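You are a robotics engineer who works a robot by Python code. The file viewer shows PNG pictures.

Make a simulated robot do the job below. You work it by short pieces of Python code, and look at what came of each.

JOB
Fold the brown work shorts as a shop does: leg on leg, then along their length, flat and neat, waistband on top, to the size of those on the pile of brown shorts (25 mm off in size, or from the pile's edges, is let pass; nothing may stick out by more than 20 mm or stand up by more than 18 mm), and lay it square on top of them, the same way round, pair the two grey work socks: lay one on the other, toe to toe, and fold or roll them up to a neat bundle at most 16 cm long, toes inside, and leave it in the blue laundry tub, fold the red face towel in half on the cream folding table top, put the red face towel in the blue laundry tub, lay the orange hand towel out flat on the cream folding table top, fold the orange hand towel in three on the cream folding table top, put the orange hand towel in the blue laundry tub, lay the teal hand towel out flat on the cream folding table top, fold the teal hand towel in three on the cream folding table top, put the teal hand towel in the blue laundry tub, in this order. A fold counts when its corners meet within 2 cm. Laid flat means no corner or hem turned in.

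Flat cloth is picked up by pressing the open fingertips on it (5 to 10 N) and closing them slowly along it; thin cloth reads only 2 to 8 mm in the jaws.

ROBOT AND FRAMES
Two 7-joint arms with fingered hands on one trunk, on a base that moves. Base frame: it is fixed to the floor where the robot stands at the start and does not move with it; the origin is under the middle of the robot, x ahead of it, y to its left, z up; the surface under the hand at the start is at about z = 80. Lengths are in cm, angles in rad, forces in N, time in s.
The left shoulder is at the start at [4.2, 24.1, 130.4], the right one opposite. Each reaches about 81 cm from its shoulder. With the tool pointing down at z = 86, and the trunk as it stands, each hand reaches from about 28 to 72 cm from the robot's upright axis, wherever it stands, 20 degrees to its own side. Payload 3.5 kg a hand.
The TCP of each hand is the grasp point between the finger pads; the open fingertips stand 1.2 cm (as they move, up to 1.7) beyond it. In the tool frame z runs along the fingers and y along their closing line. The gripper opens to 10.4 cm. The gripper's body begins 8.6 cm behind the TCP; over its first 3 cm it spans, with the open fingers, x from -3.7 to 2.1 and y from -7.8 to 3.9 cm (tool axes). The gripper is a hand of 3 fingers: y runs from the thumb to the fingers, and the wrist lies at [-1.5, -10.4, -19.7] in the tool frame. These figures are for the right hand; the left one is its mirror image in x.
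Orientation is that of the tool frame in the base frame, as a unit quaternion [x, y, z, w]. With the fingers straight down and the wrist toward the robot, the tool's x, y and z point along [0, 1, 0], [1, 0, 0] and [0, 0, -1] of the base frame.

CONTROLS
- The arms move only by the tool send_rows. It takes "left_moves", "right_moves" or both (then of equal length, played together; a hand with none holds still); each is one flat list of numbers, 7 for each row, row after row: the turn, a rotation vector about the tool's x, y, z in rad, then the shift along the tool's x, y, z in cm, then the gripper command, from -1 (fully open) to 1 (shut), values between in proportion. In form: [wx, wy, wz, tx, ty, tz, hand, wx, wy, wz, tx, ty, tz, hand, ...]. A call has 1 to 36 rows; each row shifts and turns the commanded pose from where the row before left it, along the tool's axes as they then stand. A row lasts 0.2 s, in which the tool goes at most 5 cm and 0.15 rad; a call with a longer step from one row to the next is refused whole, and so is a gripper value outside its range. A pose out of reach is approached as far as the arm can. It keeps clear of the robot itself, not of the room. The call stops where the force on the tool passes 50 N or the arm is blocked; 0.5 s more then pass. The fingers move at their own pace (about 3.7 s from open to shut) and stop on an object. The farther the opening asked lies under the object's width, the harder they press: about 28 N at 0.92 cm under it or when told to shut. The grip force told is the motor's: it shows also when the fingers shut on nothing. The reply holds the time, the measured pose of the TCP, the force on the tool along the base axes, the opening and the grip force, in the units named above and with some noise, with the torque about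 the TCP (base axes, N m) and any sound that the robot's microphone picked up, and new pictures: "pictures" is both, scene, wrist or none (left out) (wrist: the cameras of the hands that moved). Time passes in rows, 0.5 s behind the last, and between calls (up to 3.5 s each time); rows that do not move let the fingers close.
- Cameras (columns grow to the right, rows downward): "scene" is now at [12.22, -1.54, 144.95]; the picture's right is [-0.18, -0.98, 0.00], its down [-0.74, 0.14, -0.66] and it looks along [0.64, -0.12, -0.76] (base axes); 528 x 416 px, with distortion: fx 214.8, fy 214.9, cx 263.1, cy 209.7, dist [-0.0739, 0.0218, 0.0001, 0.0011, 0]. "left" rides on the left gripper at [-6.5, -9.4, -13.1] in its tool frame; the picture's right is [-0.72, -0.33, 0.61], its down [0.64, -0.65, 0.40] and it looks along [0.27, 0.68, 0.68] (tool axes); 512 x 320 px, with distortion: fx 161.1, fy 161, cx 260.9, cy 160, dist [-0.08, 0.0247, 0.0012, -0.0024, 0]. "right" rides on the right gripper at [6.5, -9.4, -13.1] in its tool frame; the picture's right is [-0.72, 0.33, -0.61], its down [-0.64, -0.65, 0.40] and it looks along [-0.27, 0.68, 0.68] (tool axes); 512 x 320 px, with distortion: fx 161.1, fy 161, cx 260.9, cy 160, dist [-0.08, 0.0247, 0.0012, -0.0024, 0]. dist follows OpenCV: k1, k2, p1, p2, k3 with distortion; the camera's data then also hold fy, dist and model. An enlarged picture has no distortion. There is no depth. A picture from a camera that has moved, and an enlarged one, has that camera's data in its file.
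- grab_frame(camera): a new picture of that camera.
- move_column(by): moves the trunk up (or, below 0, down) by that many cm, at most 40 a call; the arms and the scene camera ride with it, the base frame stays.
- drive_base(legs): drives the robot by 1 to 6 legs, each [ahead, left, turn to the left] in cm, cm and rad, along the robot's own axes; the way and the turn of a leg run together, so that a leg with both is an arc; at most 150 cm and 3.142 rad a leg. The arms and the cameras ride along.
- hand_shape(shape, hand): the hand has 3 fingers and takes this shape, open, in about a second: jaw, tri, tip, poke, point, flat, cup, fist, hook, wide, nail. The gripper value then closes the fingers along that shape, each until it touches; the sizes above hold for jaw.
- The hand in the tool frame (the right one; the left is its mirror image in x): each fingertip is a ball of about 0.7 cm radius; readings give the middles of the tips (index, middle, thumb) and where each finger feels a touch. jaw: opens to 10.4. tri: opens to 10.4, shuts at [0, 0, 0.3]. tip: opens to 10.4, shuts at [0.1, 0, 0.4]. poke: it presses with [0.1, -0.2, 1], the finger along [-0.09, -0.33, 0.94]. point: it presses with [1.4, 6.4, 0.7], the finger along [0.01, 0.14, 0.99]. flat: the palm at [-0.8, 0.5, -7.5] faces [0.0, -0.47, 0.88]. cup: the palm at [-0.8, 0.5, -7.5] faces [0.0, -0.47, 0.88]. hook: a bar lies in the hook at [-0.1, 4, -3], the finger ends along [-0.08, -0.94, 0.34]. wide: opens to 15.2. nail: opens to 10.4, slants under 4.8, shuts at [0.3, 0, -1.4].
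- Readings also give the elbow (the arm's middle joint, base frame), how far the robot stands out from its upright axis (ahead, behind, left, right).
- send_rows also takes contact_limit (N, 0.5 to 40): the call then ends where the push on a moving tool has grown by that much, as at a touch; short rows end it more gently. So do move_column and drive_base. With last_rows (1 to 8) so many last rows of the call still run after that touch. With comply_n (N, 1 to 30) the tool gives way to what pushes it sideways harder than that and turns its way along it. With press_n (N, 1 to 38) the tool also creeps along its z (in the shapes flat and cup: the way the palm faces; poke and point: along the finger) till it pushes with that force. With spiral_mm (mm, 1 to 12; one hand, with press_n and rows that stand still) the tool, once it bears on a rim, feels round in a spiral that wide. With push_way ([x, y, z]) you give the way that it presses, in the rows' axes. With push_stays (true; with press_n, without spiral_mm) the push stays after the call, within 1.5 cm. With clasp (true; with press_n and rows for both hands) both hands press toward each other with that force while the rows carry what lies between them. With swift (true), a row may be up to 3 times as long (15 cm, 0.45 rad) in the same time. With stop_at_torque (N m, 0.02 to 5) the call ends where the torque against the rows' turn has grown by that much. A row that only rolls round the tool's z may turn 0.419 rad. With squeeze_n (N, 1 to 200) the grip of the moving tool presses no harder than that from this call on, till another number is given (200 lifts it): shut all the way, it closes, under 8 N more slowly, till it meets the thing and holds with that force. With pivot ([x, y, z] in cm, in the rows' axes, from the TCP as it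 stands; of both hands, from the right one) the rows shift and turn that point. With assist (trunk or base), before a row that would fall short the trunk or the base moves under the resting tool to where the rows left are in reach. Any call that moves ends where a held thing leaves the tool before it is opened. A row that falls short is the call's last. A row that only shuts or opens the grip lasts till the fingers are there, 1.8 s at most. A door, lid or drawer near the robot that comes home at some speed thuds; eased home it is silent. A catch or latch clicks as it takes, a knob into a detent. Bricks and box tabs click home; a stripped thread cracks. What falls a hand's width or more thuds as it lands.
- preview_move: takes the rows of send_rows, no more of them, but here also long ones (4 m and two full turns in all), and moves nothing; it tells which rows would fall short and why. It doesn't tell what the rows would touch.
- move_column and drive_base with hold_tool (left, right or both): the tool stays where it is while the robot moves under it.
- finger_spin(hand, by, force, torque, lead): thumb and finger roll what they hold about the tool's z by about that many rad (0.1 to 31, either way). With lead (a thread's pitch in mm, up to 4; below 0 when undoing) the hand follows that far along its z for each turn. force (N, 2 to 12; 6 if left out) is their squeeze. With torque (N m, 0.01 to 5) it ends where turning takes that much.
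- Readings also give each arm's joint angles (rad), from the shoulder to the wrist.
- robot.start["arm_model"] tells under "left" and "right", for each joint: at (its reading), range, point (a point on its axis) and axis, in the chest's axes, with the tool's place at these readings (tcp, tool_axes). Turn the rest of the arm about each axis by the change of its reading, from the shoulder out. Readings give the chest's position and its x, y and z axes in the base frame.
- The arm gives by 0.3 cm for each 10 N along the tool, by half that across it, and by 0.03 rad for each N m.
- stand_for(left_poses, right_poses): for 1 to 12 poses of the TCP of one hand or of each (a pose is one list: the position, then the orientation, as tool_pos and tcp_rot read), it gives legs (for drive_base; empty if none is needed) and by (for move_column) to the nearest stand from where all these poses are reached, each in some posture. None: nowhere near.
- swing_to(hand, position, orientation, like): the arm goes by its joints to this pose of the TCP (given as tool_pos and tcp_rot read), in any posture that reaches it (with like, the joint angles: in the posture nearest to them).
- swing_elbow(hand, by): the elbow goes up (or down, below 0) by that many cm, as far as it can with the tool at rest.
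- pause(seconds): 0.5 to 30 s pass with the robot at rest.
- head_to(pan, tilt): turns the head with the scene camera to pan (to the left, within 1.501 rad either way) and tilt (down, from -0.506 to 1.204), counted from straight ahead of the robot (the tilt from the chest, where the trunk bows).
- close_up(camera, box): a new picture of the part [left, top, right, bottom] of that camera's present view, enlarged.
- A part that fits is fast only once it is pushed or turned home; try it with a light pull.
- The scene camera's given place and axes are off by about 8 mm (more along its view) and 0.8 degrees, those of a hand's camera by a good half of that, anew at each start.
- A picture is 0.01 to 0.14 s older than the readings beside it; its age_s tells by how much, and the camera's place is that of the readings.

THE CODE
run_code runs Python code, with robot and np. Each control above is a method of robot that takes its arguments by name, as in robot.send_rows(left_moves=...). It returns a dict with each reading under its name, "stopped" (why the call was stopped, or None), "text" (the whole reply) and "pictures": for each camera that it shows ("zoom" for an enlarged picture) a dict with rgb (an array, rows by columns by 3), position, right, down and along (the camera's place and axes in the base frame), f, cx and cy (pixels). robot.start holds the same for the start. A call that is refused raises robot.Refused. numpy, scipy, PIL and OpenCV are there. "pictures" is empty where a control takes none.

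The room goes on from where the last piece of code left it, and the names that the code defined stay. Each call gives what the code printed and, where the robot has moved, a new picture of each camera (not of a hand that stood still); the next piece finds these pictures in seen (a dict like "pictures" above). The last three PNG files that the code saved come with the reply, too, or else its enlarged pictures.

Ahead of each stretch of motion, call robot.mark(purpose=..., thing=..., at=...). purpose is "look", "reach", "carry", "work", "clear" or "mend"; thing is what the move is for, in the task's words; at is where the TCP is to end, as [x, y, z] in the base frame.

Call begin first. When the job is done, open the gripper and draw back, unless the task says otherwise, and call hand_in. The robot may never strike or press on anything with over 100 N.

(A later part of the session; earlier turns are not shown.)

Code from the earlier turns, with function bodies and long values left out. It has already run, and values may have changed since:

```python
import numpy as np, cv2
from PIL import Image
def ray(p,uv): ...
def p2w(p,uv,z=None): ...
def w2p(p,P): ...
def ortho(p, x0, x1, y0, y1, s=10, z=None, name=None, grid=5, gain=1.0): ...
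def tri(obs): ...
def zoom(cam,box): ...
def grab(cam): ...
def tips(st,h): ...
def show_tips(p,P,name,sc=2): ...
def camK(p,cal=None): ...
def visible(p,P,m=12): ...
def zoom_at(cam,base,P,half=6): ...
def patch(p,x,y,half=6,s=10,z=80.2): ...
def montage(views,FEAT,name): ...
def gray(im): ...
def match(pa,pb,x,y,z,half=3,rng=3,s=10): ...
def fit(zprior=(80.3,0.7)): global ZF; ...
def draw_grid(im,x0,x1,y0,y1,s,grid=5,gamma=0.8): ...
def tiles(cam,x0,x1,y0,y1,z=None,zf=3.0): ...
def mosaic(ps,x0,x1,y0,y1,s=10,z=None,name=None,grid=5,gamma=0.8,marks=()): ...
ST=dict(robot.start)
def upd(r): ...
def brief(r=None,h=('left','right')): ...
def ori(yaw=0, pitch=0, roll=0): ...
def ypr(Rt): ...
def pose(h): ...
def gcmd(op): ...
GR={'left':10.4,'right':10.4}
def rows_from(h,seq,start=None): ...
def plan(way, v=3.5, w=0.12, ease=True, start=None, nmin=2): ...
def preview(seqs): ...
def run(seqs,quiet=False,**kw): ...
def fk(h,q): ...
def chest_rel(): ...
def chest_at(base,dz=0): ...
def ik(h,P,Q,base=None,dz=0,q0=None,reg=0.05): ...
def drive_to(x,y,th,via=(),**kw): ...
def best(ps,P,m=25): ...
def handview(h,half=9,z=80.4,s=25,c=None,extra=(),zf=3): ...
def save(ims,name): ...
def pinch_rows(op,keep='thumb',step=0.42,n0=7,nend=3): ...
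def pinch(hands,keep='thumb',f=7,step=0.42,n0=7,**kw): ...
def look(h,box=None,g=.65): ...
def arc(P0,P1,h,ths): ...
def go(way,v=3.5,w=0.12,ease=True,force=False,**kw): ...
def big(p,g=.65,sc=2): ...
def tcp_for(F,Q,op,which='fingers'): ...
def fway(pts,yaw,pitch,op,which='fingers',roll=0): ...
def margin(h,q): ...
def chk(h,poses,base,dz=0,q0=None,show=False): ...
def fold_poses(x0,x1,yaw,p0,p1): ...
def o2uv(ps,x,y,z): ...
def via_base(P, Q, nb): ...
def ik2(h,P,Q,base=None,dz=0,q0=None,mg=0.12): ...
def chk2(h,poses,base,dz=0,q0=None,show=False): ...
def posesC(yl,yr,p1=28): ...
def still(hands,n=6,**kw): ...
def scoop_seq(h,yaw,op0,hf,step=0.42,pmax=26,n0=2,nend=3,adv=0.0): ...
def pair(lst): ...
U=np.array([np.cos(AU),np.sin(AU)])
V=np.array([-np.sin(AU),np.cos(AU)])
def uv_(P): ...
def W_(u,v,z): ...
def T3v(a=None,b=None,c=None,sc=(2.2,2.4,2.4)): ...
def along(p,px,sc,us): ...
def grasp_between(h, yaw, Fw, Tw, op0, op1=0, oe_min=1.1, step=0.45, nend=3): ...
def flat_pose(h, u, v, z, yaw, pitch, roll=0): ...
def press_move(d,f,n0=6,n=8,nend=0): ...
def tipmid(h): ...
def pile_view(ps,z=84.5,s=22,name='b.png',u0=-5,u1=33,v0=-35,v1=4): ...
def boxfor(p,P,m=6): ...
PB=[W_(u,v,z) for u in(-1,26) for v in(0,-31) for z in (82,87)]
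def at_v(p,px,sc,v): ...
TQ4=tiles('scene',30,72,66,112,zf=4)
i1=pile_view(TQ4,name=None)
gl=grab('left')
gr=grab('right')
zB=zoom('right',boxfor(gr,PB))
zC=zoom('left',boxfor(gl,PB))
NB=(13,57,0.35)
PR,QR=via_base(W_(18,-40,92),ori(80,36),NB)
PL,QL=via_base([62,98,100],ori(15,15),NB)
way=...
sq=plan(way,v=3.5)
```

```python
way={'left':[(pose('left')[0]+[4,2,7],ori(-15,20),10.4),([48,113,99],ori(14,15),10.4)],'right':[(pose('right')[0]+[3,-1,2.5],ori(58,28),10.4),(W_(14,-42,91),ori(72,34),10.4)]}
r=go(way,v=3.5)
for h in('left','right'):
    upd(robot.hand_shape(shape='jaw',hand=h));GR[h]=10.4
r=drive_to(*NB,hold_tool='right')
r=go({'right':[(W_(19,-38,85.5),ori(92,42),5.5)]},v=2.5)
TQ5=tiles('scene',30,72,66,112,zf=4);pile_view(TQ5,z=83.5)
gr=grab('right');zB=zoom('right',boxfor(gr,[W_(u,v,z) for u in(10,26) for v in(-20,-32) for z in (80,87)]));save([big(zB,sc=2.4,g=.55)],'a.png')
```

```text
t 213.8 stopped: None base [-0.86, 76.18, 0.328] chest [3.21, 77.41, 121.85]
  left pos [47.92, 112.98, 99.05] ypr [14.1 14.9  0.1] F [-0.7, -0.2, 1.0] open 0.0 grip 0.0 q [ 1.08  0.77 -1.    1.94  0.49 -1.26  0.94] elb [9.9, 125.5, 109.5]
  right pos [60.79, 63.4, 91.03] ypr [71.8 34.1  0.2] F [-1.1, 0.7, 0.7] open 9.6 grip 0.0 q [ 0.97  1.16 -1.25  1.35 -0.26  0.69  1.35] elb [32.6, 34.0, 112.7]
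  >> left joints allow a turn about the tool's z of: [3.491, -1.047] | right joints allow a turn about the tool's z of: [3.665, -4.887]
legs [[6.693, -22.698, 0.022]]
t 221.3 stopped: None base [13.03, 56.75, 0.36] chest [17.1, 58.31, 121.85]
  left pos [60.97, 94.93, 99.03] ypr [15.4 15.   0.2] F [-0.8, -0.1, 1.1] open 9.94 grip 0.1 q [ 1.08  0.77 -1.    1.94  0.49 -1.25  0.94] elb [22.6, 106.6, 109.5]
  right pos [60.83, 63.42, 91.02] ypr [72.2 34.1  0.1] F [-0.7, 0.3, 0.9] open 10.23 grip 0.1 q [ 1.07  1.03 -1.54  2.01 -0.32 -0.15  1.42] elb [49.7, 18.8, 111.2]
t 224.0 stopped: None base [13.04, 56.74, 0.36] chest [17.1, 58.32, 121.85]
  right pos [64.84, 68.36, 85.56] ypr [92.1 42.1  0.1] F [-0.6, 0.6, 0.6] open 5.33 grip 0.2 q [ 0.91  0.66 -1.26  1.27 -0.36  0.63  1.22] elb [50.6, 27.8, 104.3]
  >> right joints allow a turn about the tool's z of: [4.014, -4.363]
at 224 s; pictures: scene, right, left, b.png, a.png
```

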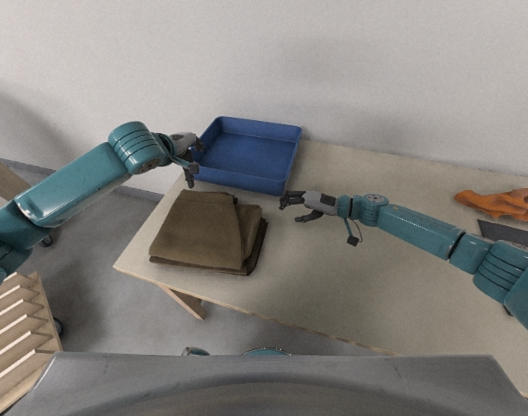

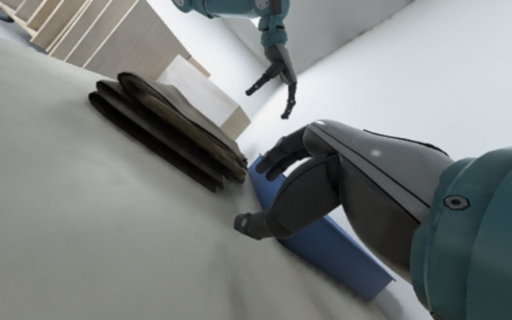

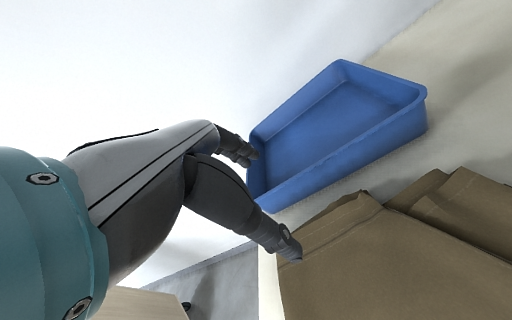

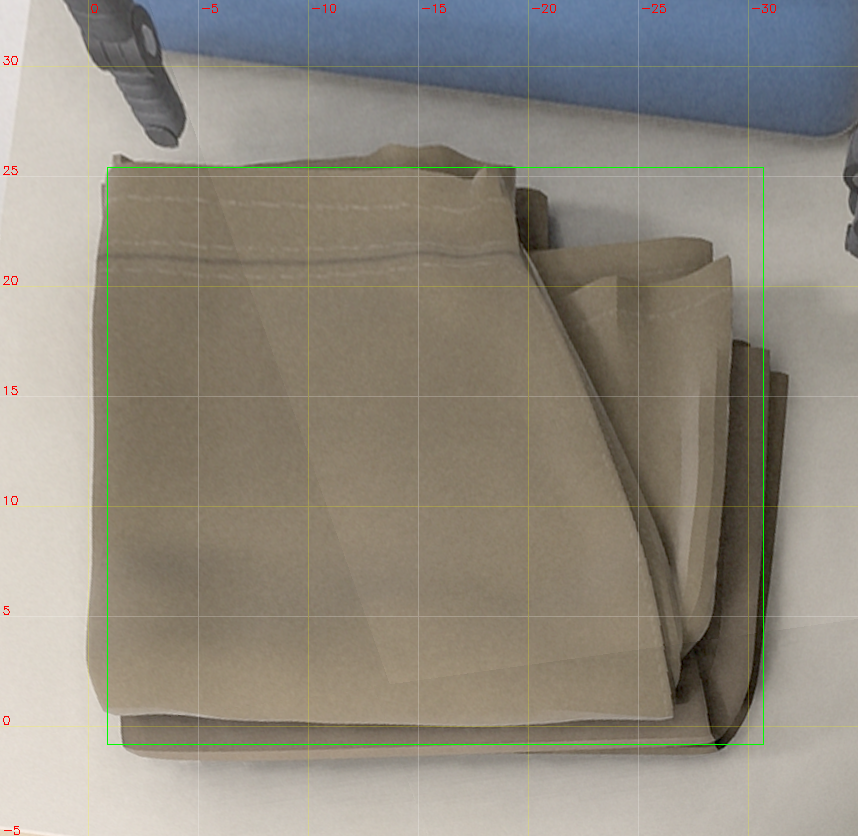

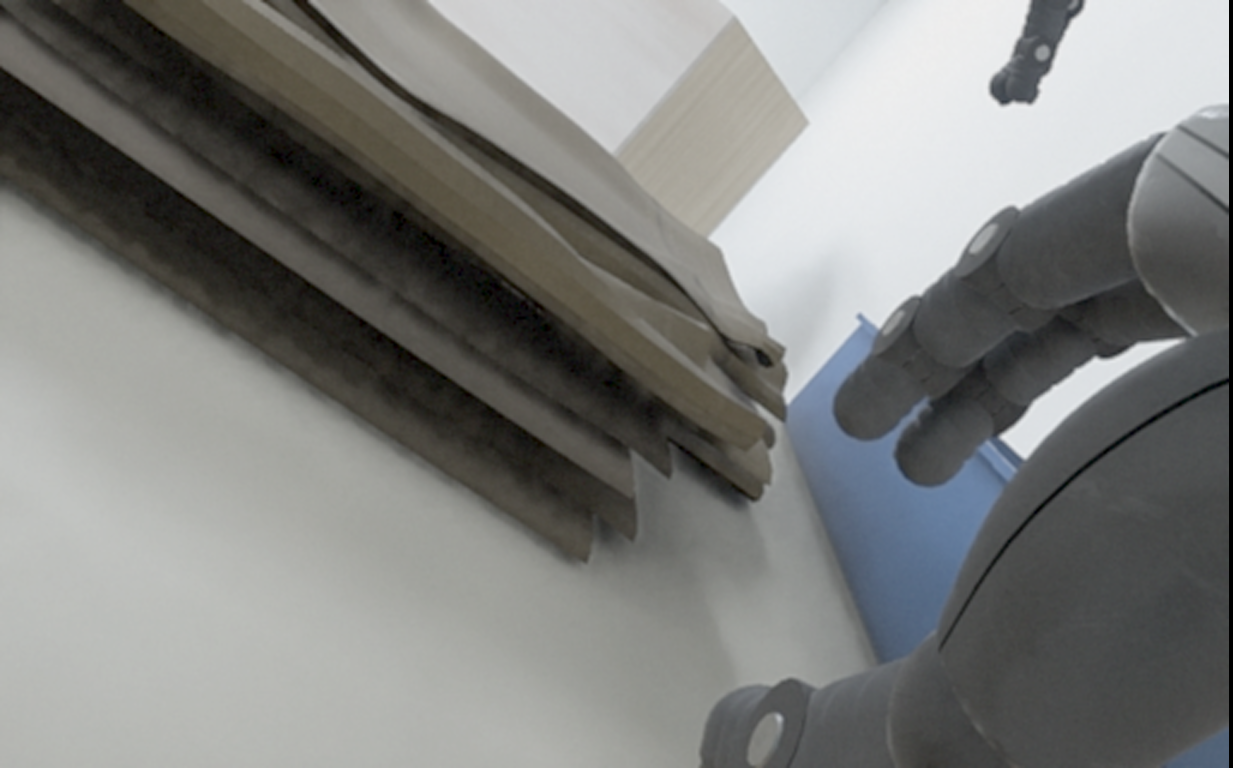

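```python
def pv(ps,u,v,z):
    P=W_(u,v,z);p=best(ps,P);return (p,w2p(p,P)[0])
def zpx(p,px,sc=2.4): return (p,((px[0]+.5)/sc-.5,(px[1]+.5)/sc-.5))
for n,o in {'lower':[pv(TQ5,22.0,-28.3,83.5),pv(TQ4,21.0,-27.9,84.5),zpx(zB,(760,492))],'upper':[pv(TQ5,21.3,-29.1,83.5),pv(TQ4,20.7,-29.2,84.5),zpx(zB,(765,430))],'pile hemB':[pv(TQ5,17.1,-30.9,83.5),pv(TQ4,16.0,-29.8,84.5),zpx(zB,(633,497))],'pile hemC':[pv(TQ5,15.9,-31.8,83.5),zpx(zB,(590,558))]}.items():
    X,e=tri(o);print(n,uv_(X),e)
gl=grab('left');zC=zoom('left',[330,150,512,300]);save([big(zC,sc=2.4,g=.55)],'c.png')
```

```text
lower [ 22.25 -28.23  83.07] [0.08, 0.13, 0.21]
upper [ 20.5  -29.2   84.58] [0.07, 0.09, 0.03]
pile hemB [ 18.46 -30.68  81.67] [0.06, 0.07, 0.03]
pile hemC [ 18.27 -31.55  80.18] [0.05, 0.05]
at 224 s; pictures: c.png
```

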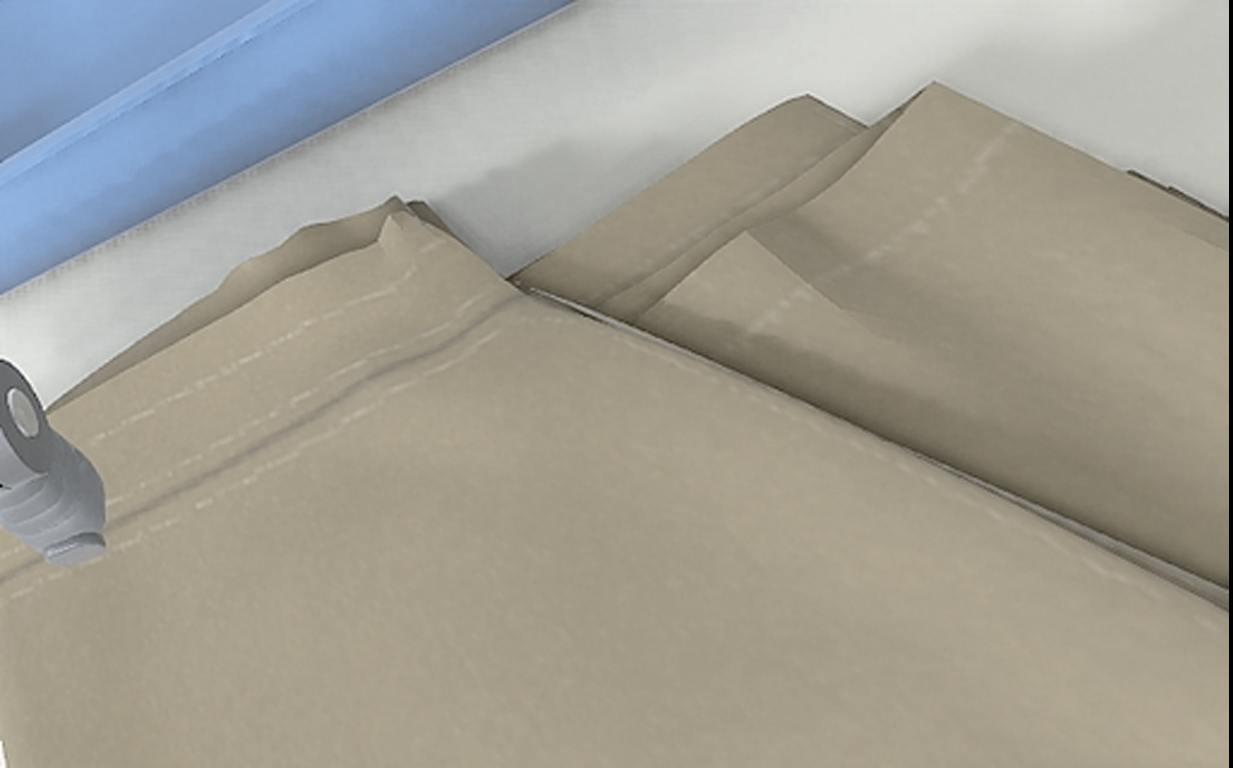

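```python
def thumb_pose(u,v,z,yaw,pitch,op):
    Q=ori(12.6+yaw,pitch);return (tcp_for(W_(u,v,z),Q,op,'thumb'),Q,op)
QL=ori(12.6,0)
way={'left':[(W_(23.6,-4.5,91),ori(12.6,5),3),(W_(23.4,-5,86.5),ori(-60,0),1.5),(W_(23.4,-5,85.3),ori(-72,0),1.5)],
     'right':[thumb_pose(20.7,-33,81.7,88,48,4.6),thumb_pose(20.6,-29.5,81.5,89,49,4.6),thumb_pose(20.6,-26.6,81.5,89,49,4.6)]}
way['left']=[(W_(23.6,-4.5,92),ori(12.6,5),3.5),(W_(23.3,-4.6,87.5),ori(12.6,-2),1.0),(W_(23.2,-4.6,85.3),ori(12.6,-6),0)]
r=go(way,v=1.8)
for h in('left','right'): print(h,[uv_(t).round(2).tolist() for t in tips(ST,h)])
save([look('left',[170,90,400,260]),look('right',[150,90,340,260],g=.5)],'a.png')
```

```text
t 228.9 stopped: None base [13.04, 56.75, 0.36] chest [17.14, 58.31, 121.77]
  left pos [61.62, 101.82, 85.33] ypr [12.6 -6.1 -0.1] F [-0.3, 0.2, 0.1] open 0.0 grip 6.9 q [ 1.09  0.65 -1.09  1.31  0.86 -1.05  0.49] elb [25.4, 104.4, 108.3]
  right pos [63.6, 81.42, 83.97] ypr [101.7  48.7  -0.3] F [2.1, -1.8, 0.5] open 4.73 grip 0.2 q [ 1.05 -0.   -1.27  0.28 -0.3   1.12  1.02] elb [49.5, 47.8, 104.3]
  >> right_touch: [-, -, [0.43, -3.33, 0.77]] | left joints allow a turn about the tool's z of: [1.047, -1.571] | right joints allow a turn about the tool's z of: [3.491, 0.0]
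left [[23.37, -5.28, 84.9], [23.16, -3.55, 84.89], [22.51, -4.48, 84.97]]
right [[20.09, -22.68, 86.05], [21.77, -22.61, 86.05], [20.7, -26.89, 81.4]]
at 229 s; pictures: scene, right, left, a.png
```

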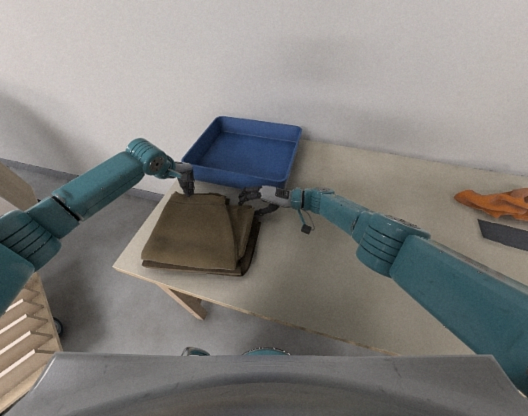

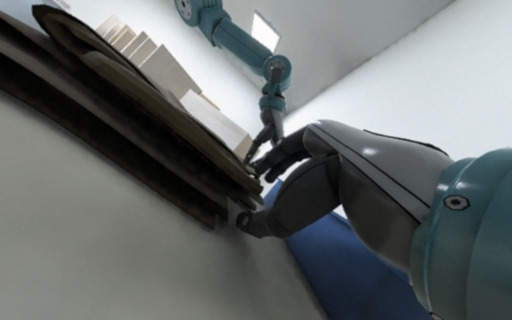

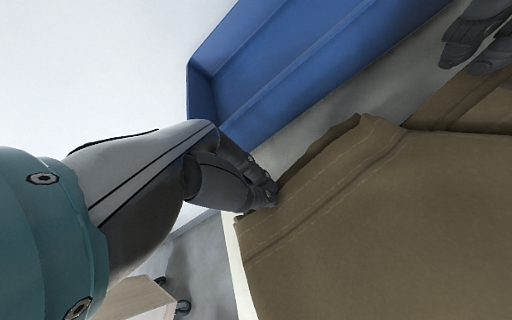

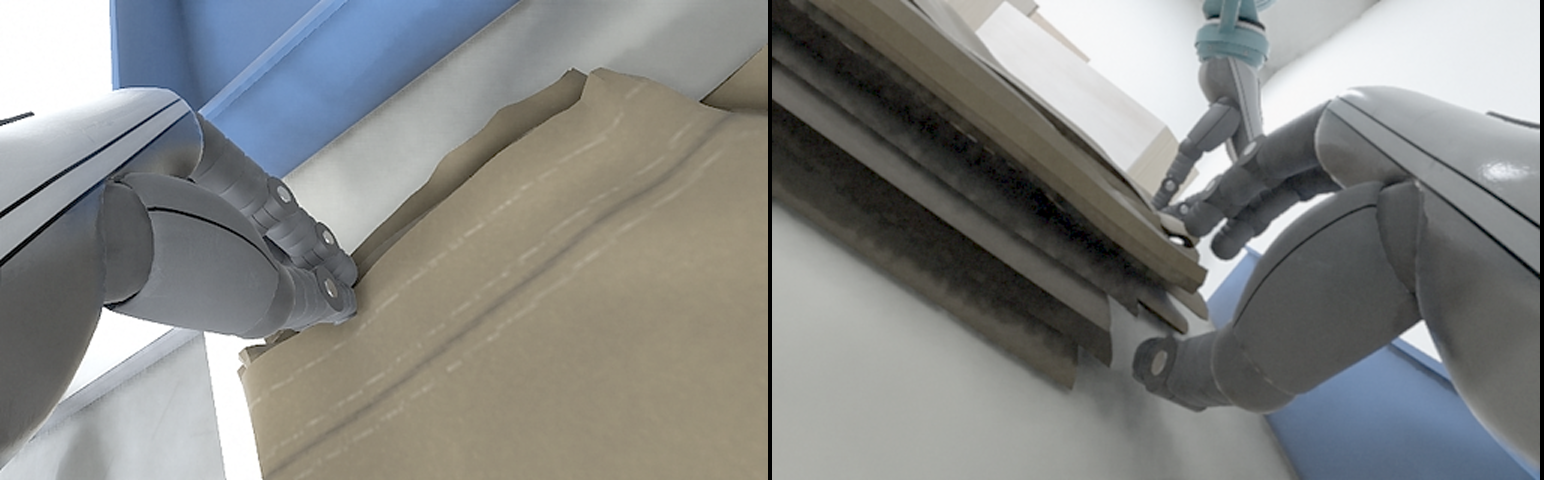

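```python
still(['left'],7,press_n=4,push_stays=True)
sq=plan({'right':[thumb_pose(20.7,-27.2,81.8,89,50,3.4),thumb_pose(20.5,-27.2,82.2,89,52,1.5)]},v=1,ease=False)
last=thumb_pose(20.5,-27.2,82.3,89,52,0.6)
sq['right']+= [(last[0],last[1],0.6)]+[(last[0],last[1],0)]*4
r=run(sq,squeeze_n=4)
print([uv_(t).round(2).tolist() for t in tips(ST,'right')])
save([look('right',[150,90,340,260],g=.5)],'a.png')
p,Q=pose('right')
r=go({'right':[(p+np.r_[-1.6*U-2.0*V,0.4],Q,0)]},v=0.5)
brief(h=['left'])
TQ6=tiles('scene',30,72,66,112,zf=4);pile_view(TQ6,z=83.5);
```

```text
t 230.5 stopped: None base [13.04, 56.74, 0.36] chest [17.13, 58.29, 121.75]
  left pos [61.59, 101.8, 84.74] ypr [12.7 -6.1 -0.1] F [-0.1, 0.0, 3.8] open 0.0 grip 7.1 q [ 1.08  0.65 -1.09  1.3   0.85 -1.03  0.49] elb [25.4, 104.3, 108.1]
  >> right_touch: [-, -, [0.37, -3.3, 1.01]] | left joints allow a turn about the tool's z of: [1.047, -1.571]
t 231.4 stopped: None base [13.03, 56.74, 0.36] chest [17.08, 58.31, 121.81]
  right pos [63.57, 81.07, 83.98] ypr [101.8  49.   -0.2] F [0.1, -0.1, -0.1] open 3.93 grip 4.1 q [ 1.08 -0.08 -1.28  0.1  -0.27  1.22  0.98] elb [48.9, 50.0, 105.1]
  >> right_touch: [-, -, [0.37, -2.58, 1.03]] | right hand out of reach, approached as far as the arm can: row 2 (row 2: the arm is stretched; short by 0.4 cm and 0.017 rad) | right joints allow a turn about the tool's z of: [0.0, 0.0]
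[[19.95, -23.46, 85.6], [21.76, -23.39, 85.77], [20.47, -26.73, 82.05]]
t 233.5 stopped: None base [13.04, 56.74, 0.36] chest [17.11, 58.3, 121.84]
  right pos [62.49, 78.76, 84.37] ypr [101.2  49.4  -0.1] F [1.7, -0.4, -0.2] open 0.0 grip 0.7 q [ 0.95  0.23 -1.2   0.73 -0.38  0.94  1.09] elb [50.2, 40.5, 102.1]
  >> right_touch: [-, -, [0.13, -1.36, 1.3]] | right joints allow a turn about the tool's z of: [3.84, -0.175]
t 233.5 stopped: None base [13.04, 56.74, 0.36] chest [17.11, 58.3, 121.84]
  left pos [61.61, 101.86, 84.72] ypr [12.7 -5.9  0.1] F [0.0, 1.5, 3.3] open 0.0 grip 7.3 q [ 1.08  0.65 -1.09  1.3   0.85 -1.03  0.48] elb [25.4, 104.3, 108.1]
  >> right_touch: [-, -, [0.13, -1.36, 1.3]] | right joints allow a turn about the tool's z of: [3.84, -0.175]
at 236 s; pictures: scene, right, left, a.png, b.png
```

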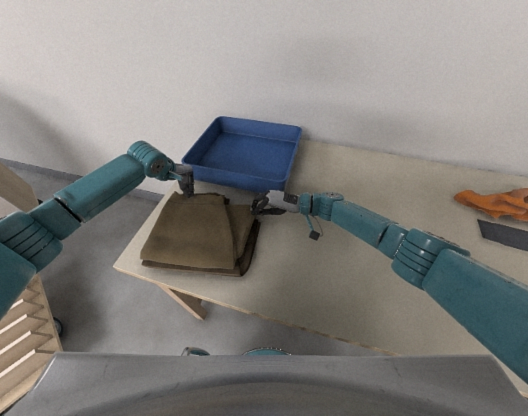

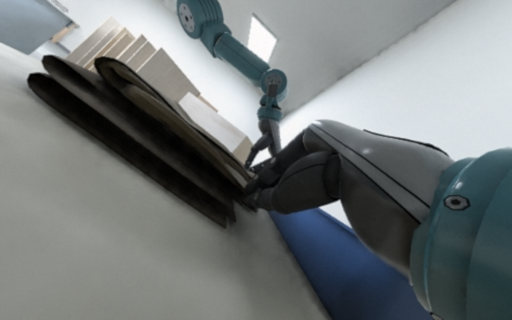

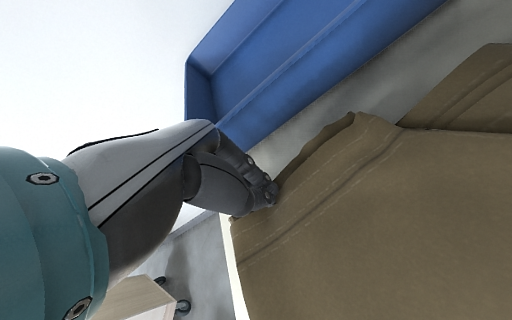

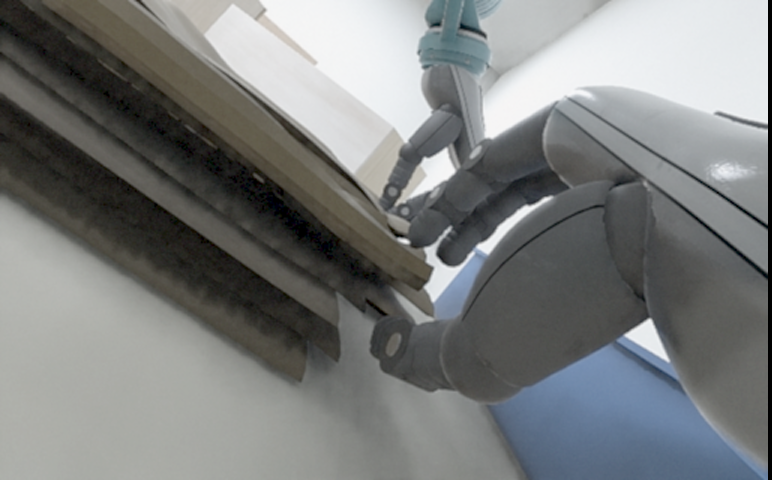

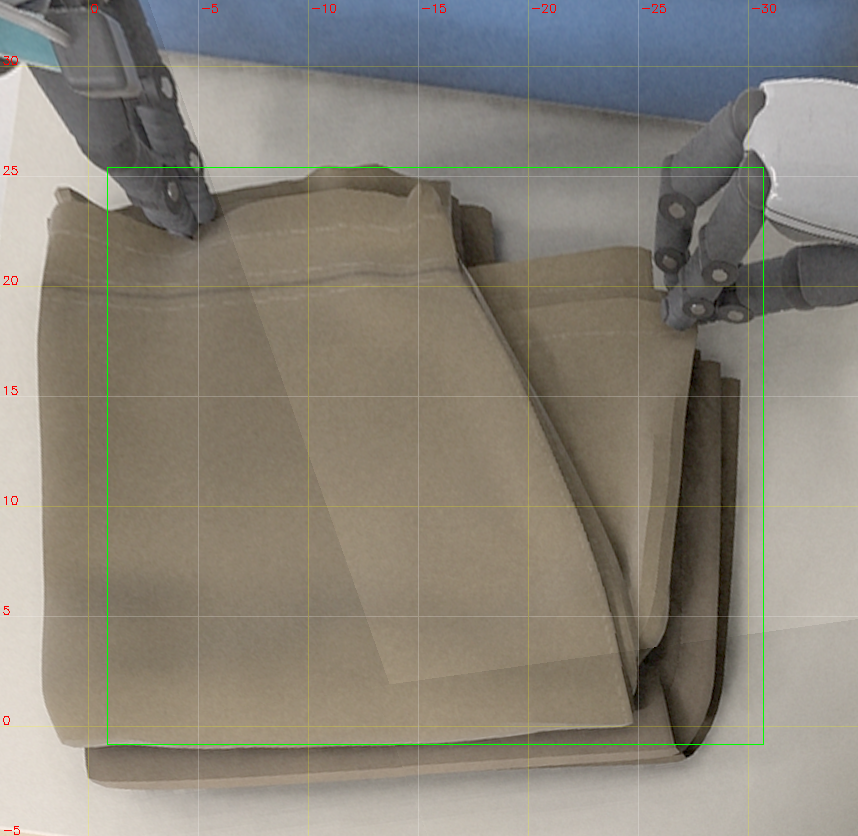

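```python
print([uv_(t).round(2).tolist() for t in tips(ST,'right')])
save([look('right',[190,130,330,240],g=.45),big(zoom('scene',[225,180,300,240]),sc=1.3,g=.55)],'a.png')
zC=zoom('left',[380,0,512,140]);save([big(zC,sc=2,g=.55)],'c.png')
```

```text
[[18.36, -26.88, 84.32], [20.06, -26.91, 84.38], [19.16, -27.69, 83.37]]
at 242 s; pictures: a.png, c.png
```

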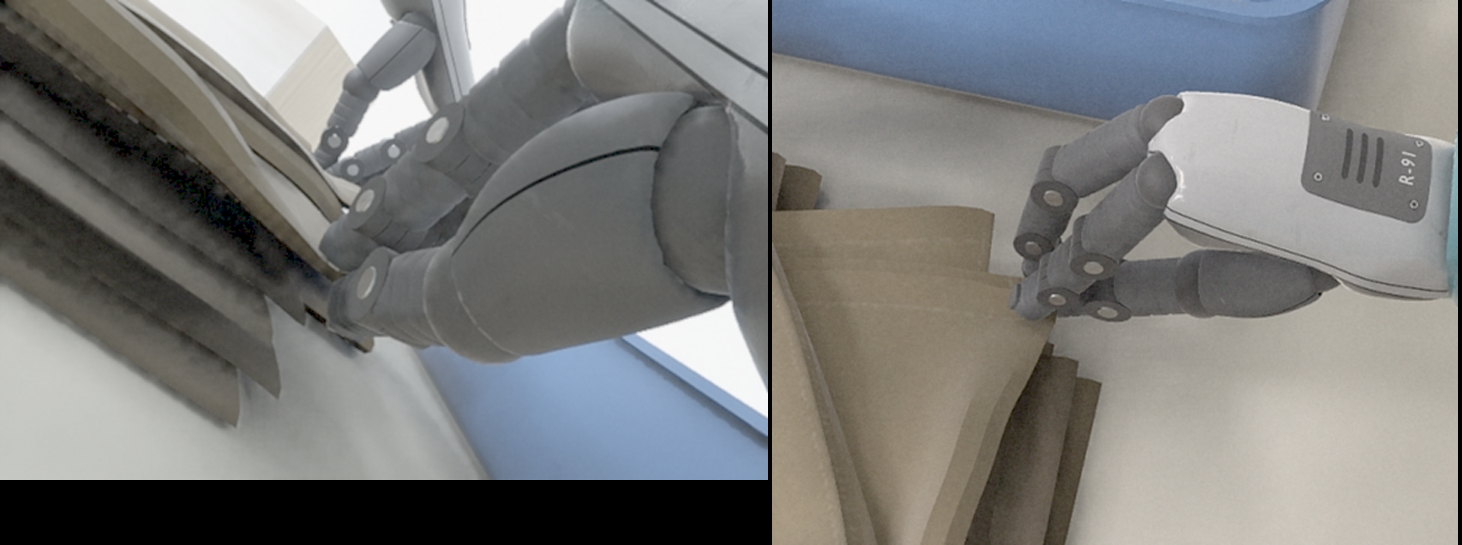

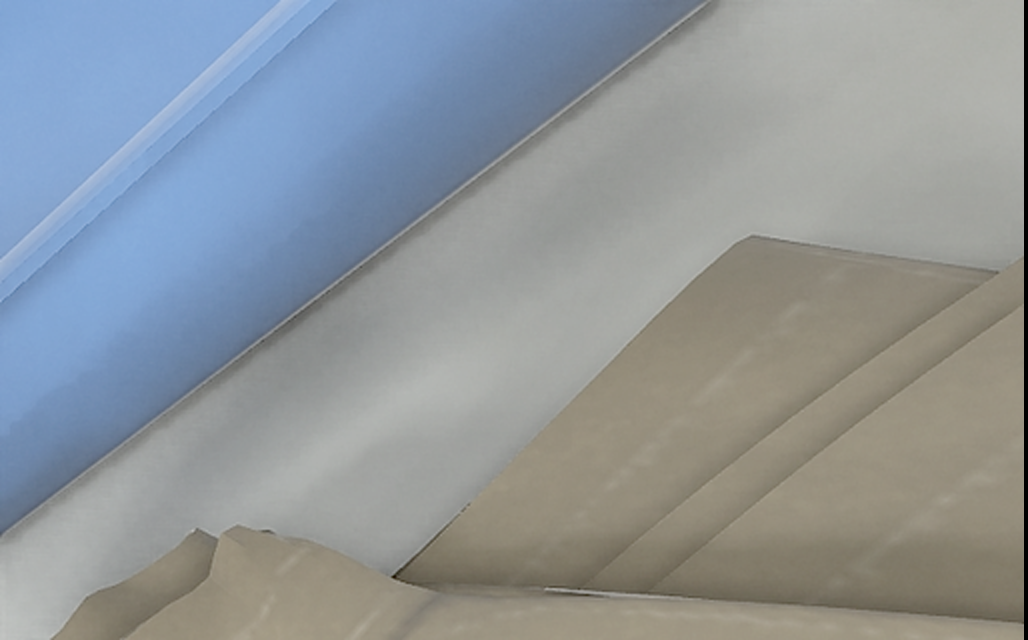

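```python
def closed_thumb(u,v,z,yaw,pitch):
    Q=ori(12.6+yaw,pitch);return (W_(u,v,z)-Q.apply(ST['right_fingertips'][2]),Q,0)
r=go({'right':[closed_thumb(19.3,-27.2,84.5,86,45),closed_thumb(19.6,-24.9,84.6,83,40),closed_thumb(19.6,-24.8,84.1,83,40)]},v=0.9,squeeze_n=6)
dn=pose('right')[1].inv().apply([0,0,-1.0])
r=upd(robot.send_rows(right_moves=[0,0,0,0,0,0,1.0]*8,press_n=3,push_way=[float(x) for x in dn]));brief()
print([uv_(t).round(2).tolist() for t in tips(ST,'right')])
save([look('right',[190,130,330,240],g=.45),big(zoom('scene',[225,180,300,240]),sc=1.3,g=.55)],'a.png')
```

```text
t 248.4 stopped: None base [13.03, 56.75, 0.36] chest [17.07, 58.32, 121.84]
  right pos [62.16, 81.93, 85.11] ypr [95.9 39.9  0.3] F [-0.6, 0.5, 1.9] open 0.0 grip 2.9 q [ 1.03  0.27 -1.35  0.98 -0.47  0.58  1.33] elb [51.7, 39.81, 103.8]
  >> right joints allow a turn about the tool's z of: [3.491, -0.524]
t 250.6 stopped: None base [13.04, 56.74, 0.36] chest [17.06, 58.31, 121.84]
  left pos [61.57, 101.93, 84.72] ypr [12.7 -5.9  0.1] F [0.2, 2.1, 3.7] open 0.0 grip 7.0 q [ 1.08  0.65 -1.09  1.3   0.85 -1.03  0.48] elb [25.4, 104.3, 108.1]
  right pos [62.24, 81.85, 84.96] ypr [95.9 39.9  0.2] F [-0.8, -0.2, 2.8] open 0.0 grip 5.8 q [ 1.03  0.27 -1.35  0.97 -0.47  0.58  1.32] elb [51.6, 39.8, 103.8]
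  >> right joints allow a turn about the tool's z of: [3.491, -0.524]
[[18.84, -23.72, 84.88], [20.58, -24.0, 84.69], [19.65, -24.44, 84.28]]
at 251 s; pictures: scene, right, a.png
```

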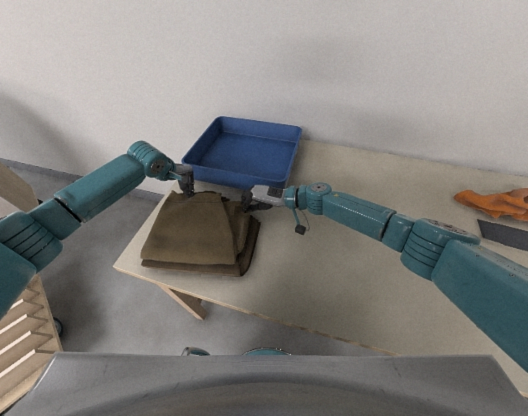

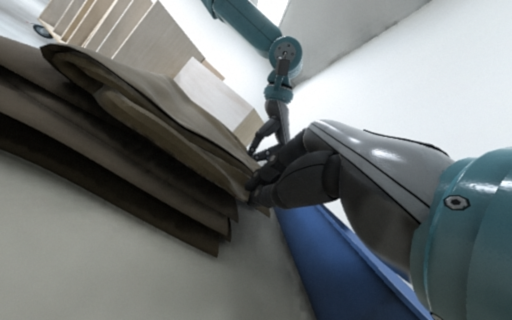

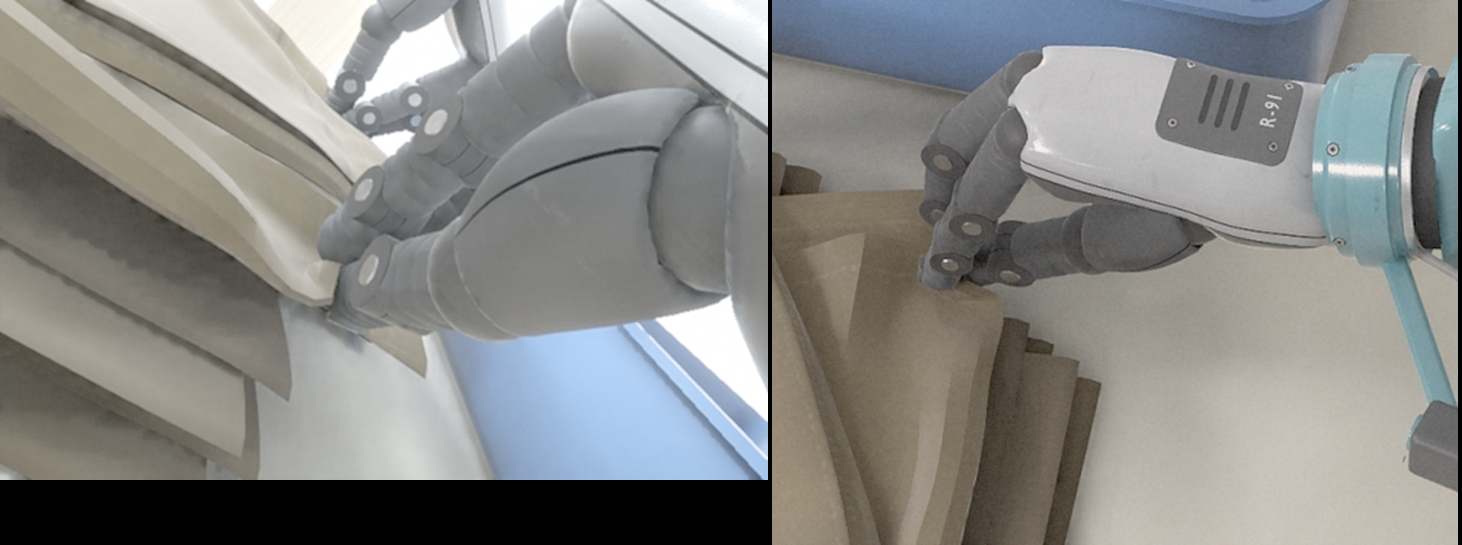

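```python
import inspect
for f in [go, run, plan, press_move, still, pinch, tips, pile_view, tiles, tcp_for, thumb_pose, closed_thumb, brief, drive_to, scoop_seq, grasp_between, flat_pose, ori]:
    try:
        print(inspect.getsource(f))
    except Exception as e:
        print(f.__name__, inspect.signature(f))
print(ST.keys())
print(GR)
```

```text
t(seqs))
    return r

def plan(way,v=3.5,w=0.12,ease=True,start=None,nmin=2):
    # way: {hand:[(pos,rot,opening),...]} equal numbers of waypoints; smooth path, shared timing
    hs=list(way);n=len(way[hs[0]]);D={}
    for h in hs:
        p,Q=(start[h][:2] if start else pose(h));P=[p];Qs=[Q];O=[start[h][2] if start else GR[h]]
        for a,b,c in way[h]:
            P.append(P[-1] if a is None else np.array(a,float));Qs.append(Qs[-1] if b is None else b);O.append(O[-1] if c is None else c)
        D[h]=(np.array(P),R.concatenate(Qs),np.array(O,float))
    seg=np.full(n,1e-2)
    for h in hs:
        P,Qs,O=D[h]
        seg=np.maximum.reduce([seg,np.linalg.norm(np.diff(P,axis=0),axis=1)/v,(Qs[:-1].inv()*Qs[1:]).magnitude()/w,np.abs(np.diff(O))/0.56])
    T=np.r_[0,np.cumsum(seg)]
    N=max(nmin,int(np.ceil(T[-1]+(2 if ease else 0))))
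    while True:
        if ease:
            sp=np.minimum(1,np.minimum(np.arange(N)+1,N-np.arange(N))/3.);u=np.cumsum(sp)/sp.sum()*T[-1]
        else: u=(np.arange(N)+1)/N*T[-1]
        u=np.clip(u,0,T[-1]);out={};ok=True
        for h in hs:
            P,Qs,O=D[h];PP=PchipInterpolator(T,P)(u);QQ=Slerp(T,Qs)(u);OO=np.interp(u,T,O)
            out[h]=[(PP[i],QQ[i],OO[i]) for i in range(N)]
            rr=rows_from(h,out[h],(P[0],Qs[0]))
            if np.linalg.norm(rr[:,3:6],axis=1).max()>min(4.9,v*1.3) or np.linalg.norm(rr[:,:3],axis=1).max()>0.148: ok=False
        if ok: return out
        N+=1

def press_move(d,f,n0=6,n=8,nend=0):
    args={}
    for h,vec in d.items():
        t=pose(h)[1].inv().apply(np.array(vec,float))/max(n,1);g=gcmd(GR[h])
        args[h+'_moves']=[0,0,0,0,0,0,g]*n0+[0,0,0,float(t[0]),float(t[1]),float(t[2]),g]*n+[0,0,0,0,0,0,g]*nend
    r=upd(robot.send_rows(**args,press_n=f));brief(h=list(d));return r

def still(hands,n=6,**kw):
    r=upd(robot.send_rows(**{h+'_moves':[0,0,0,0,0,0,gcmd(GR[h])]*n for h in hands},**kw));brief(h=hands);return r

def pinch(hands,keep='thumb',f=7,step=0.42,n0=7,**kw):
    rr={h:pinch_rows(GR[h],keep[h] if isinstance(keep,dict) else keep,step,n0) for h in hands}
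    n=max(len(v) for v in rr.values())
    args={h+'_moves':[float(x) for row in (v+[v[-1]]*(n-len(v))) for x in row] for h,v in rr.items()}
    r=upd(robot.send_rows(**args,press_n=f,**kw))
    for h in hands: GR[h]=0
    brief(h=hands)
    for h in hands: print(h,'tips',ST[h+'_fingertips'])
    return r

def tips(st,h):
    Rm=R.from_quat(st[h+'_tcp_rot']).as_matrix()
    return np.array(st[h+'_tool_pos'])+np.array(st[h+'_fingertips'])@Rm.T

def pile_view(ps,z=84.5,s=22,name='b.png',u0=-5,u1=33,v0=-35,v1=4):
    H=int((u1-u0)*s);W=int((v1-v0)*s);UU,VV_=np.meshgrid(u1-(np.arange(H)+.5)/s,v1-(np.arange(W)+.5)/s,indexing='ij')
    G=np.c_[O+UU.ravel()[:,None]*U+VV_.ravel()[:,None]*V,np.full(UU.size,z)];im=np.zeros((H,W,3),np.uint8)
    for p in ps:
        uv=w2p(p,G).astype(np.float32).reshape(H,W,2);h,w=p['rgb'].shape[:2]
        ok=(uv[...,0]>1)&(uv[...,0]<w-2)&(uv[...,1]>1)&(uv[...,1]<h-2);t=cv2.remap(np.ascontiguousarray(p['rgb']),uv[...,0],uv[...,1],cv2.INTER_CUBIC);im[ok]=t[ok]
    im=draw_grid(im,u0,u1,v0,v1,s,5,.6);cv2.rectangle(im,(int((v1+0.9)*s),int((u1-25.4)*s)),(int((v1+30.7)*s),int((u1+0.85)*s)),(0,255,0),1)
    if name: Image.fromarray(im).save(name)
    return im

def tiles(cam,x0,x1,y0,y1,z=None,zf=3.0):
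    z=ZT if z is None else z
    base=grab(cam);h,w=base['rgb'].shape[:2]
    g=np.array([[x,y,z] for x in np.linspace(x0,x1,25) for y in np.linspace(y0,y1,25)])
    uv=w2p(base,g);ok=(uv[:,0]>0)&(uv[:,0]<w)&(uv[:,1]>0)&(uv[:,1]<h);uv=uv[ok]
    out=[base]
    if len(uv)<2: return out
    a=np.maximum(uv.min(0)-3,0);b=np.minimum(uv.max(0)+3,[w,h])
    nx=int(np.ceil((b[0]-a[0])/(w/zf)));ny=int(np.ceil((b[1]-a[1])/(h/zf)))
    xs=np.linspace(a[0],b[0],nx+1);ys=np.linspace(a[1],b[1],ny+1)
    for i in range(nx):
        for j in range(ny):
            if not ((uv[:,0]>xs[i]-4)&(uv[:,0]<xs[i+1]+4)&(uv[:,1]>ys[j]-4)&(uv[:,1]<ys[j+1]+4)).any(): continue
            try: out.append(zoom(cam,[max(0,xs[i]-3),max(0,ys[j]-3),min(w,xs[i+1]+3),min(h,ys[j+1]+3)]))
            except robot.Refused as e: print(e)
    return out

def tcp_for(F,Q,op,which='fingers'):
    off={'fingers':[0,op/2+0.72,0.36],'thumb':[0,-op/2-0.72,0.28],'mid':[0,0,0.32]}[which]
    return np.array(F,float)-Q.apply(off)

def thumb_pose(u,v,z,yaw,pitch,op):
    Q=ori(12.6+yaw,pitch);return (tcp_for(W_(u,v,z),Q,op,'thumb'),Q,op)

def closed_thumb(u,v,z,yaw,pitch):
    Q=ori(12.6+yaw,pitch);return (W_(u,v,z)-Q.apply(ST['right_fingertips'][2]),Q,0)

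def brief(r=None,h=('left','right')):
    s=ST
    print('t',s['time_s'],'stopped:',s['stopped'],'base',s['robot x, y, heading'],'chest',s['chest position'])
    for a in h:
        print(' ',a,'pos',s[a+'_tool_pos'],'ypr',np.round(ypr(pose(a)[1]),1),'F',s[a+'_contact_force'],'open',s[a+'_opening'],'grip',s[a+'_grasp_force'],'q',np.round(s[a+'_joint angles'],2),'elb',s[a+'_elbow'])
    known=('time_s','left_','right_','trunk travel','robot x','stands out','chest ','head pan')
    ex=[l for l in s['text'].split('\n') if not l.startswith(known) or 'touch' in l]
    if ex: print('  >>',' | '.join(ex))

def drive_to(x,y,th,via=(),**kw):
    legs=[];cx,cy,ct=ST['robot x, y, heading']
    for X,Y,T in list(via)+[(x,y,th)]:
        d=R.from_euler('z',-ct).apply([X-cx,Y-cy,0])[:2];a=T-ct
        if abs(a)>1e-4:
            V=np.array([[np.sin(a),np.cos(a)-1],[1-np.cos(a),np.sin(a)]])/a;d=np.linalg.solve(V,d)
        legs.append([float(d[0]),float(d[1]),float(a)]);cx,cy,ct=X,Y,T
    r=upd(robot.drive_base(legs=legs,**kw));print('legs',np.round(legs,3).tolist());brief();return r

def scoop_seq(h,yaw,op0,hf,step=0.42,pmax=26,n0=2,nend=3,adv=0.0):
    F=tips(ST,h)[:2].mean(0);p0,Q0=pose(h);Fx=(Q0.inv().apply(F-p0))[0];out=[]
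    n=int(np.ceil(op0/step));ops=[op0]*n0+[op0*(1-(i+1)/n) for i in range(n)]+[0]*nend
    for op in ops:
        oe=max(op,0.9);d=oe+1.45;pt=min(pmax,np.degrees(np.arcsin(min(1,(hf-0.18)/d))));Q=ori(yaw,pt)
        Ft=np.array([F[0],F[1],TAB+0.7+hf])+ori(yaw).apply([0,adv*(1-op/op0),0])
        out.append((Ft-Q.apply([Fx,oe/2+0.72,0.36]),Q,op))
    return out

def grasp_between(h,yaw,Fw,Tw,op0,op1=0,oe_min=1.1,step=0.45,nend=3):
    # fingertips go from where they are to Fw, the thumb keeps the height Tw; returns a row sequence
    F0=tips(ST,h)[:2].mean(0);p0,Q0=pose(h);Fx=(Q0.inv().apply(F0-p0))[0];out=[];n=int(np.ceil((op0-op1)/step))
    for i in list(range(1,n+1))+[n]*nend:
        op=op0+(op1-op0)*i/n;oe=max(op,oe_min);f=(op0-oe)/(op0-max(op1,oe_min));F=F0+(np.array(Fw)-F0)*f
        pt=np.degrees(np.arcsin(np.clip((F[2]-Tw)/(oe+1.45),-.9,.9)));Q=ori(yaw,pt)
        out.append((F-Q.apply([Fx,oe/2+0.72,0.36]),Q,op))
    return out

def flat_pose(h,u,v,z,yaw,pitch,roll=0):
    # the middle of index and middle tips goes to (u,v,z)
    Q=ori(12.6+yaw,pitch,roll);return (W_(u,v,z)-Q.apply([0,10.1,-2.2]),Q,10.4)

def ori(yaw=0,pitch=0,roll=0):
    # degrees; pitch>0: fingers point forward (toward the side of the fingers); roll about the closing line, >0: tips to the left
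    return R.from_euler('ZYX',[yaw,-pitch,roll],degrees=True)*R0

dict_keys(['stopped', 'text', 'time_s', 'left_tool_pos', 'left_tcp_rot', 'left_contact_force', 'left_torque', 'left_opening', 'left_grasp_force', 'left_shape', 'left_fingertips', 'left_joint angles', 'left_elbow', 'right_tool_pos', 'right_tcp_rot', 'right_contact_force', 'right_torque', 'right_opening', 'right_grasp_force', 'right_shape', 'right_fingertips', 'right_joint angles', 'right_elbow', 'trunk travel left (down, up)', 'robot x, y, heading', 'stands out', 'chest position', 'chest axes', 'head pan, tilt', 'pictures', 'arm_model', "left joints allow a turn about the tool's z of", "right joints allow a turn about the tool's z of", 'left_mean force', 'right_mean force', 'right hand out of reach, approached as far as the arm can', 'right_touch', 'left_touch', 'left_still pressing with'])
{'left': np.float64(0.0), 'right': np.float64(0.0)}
at 251 s; pictures: none, as the robot has not moved
```

```python
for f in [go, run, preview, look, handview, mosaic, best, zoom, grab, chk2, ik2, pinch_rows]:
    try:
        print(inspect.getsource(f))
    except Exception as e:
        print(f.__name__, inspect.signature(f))
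ps=tiles('scene',30,72,66,112,zf=4)
pile_view(ps,z=84,name='a.png')
g=grab('right'); Image.fromarray(g['rgb']).resize((1024,640),Image.LANCZOS).save('b.png')
brief()
print(uv_(tips(ST,'right')))
```

```text
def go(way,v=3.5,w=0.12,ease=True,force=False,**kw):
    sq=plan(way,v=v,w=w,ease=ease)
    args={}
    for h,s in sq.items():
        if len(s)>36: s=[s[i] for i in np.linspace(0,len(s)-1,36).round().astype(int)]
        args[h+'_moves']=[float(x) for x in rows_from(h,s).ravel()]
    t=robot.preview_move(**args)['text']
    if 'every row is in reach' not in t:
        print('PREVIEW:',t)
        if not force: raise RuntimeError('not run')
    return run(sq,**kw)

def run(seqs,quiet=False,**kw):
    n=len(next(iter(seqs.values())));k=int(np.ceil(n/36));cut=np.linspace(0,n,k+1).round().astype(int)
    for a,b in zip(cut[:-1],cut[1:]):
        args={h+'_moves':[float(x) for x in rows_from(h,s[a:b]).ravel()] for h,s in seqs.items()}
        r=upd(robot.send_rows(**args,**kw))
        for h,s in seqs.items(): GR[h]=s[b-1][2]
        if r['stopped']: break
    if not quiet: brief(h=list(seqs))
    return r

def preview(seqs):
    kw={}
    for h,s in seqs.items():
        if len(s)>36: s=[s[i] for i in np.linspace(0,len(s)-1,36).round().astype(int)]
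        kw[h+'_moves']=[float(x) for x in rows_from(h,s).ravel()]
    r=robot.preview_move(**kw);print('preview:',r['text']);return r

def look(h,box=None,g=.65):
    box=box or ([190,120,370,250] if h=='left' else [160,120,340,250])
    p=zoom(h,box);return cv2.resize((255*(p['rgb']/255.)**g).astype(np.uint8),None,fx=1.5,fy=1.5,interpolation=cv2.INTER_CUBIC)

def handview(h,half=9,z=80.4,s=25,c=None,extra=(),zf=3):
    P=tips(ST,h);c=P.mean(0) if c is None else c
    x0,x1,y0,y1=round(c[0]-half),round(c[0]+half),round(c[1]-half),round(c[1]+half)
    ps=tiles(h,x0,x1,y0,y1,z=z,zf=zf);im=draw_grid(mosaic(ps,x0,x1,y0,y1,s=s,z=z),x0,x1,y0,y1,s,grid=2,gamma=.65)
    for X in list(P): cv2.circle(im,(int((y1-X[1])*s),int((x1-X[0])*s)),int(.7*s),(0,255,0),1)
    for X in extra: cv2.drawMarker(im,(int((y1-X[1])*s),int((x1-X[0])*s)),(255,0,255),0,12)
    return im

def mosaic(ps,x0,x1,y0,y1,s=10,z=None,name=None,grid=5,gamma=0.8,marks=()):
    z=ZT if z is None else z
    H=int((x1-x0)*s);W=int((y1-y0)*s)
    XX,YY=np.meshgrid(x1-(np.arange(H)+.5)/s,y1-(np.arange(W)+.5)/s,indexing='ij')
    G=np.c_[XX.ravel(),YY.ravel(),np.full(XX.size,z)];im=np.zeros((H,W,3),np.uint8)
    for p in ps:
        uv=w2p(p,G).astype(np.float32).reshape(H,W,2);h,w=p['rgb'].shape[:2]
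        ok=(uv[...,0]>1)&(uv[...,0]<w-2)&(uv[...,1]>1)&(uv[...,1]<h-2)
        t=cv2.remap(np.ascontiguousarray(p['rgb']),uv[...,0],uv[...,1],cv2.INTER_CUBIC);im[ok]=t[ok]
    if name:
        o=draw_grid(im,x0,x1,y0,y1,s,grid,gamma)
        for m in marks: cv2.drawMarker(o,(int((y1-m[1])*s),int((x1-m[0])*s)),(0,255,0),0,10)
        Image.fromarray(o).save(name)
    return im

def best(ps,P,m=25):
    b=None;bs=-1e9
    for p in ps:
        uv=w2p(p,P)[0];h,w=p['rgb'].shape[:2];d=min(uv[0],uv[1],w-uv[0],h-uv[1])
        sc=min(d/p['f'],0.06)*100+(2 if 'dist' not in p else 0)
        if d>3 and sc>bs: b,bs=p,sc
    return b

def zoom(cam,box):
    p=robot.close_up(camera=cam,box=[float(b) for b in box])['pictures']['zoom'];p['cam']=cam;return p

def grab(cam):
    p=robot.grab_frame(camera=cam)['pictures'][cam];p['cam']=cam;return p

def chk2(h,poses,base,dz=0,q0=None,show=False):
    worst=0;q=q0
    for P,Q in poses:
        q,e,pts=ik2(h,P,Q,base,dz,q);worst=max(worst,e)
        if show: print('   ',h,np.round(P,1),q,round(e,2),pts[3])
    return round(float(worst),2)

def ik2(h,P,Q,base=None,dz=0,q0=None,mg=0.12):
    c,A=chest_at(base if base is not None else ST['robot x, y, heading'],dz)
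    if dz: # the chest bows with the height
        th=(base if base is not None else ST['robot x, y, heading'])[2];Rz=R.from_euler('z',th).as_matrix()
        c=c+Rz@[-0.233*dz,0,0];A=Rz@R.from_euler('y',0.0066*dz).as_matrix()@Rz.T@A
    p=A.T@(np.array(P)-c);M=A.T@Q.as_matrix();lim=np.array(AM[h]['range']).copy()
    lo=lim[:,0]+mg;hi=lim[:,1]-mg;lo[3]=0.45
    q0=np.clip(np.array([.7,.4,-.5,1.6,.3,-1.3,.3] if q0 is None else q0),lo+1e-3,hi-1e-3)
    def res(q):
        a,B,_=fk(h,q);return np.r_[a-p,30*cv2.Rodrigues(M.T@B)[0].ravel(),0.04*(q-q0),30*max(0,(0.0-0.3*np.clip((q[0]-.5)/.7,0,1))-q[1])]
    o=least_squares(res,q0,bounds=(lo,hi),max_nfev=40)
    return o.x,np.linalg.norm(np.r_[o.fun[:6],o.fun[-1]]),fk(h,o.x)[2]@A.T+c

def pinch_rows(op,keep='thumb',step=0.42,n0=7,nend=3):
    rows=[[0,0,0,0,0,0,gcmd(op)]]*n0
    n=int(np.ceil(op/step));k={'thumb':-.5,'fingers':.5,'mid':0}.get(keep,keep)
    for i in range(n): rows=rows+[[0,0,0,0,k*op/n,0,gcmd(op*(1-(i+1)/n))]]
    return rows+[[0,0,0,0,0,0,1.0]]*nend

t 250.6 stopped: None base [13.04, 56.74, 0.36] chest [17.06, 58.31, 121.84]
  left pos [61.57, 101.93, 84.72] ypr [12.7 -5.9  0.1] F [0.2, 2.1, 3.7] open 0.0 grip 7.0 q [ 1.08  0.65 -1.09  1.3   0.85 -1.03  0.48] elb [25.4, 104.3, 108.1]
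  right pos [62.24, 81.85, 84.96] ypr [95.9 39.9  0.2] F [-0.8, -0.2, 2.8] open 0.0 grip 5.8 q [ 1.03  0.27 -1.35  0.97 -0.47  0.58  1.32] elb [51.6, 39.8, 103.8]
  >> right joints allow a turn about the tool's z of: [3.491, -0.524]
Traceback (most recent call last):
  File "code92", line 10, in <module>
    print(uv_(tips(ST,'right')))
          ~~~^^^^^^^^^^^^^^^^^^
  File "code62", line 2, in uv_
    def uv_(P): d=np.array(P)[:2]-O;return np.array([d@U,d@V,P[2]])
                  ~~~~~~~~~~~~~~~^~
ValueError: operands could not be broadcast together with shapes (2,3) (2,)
at 251 s; pictures: a.png, b.png
```

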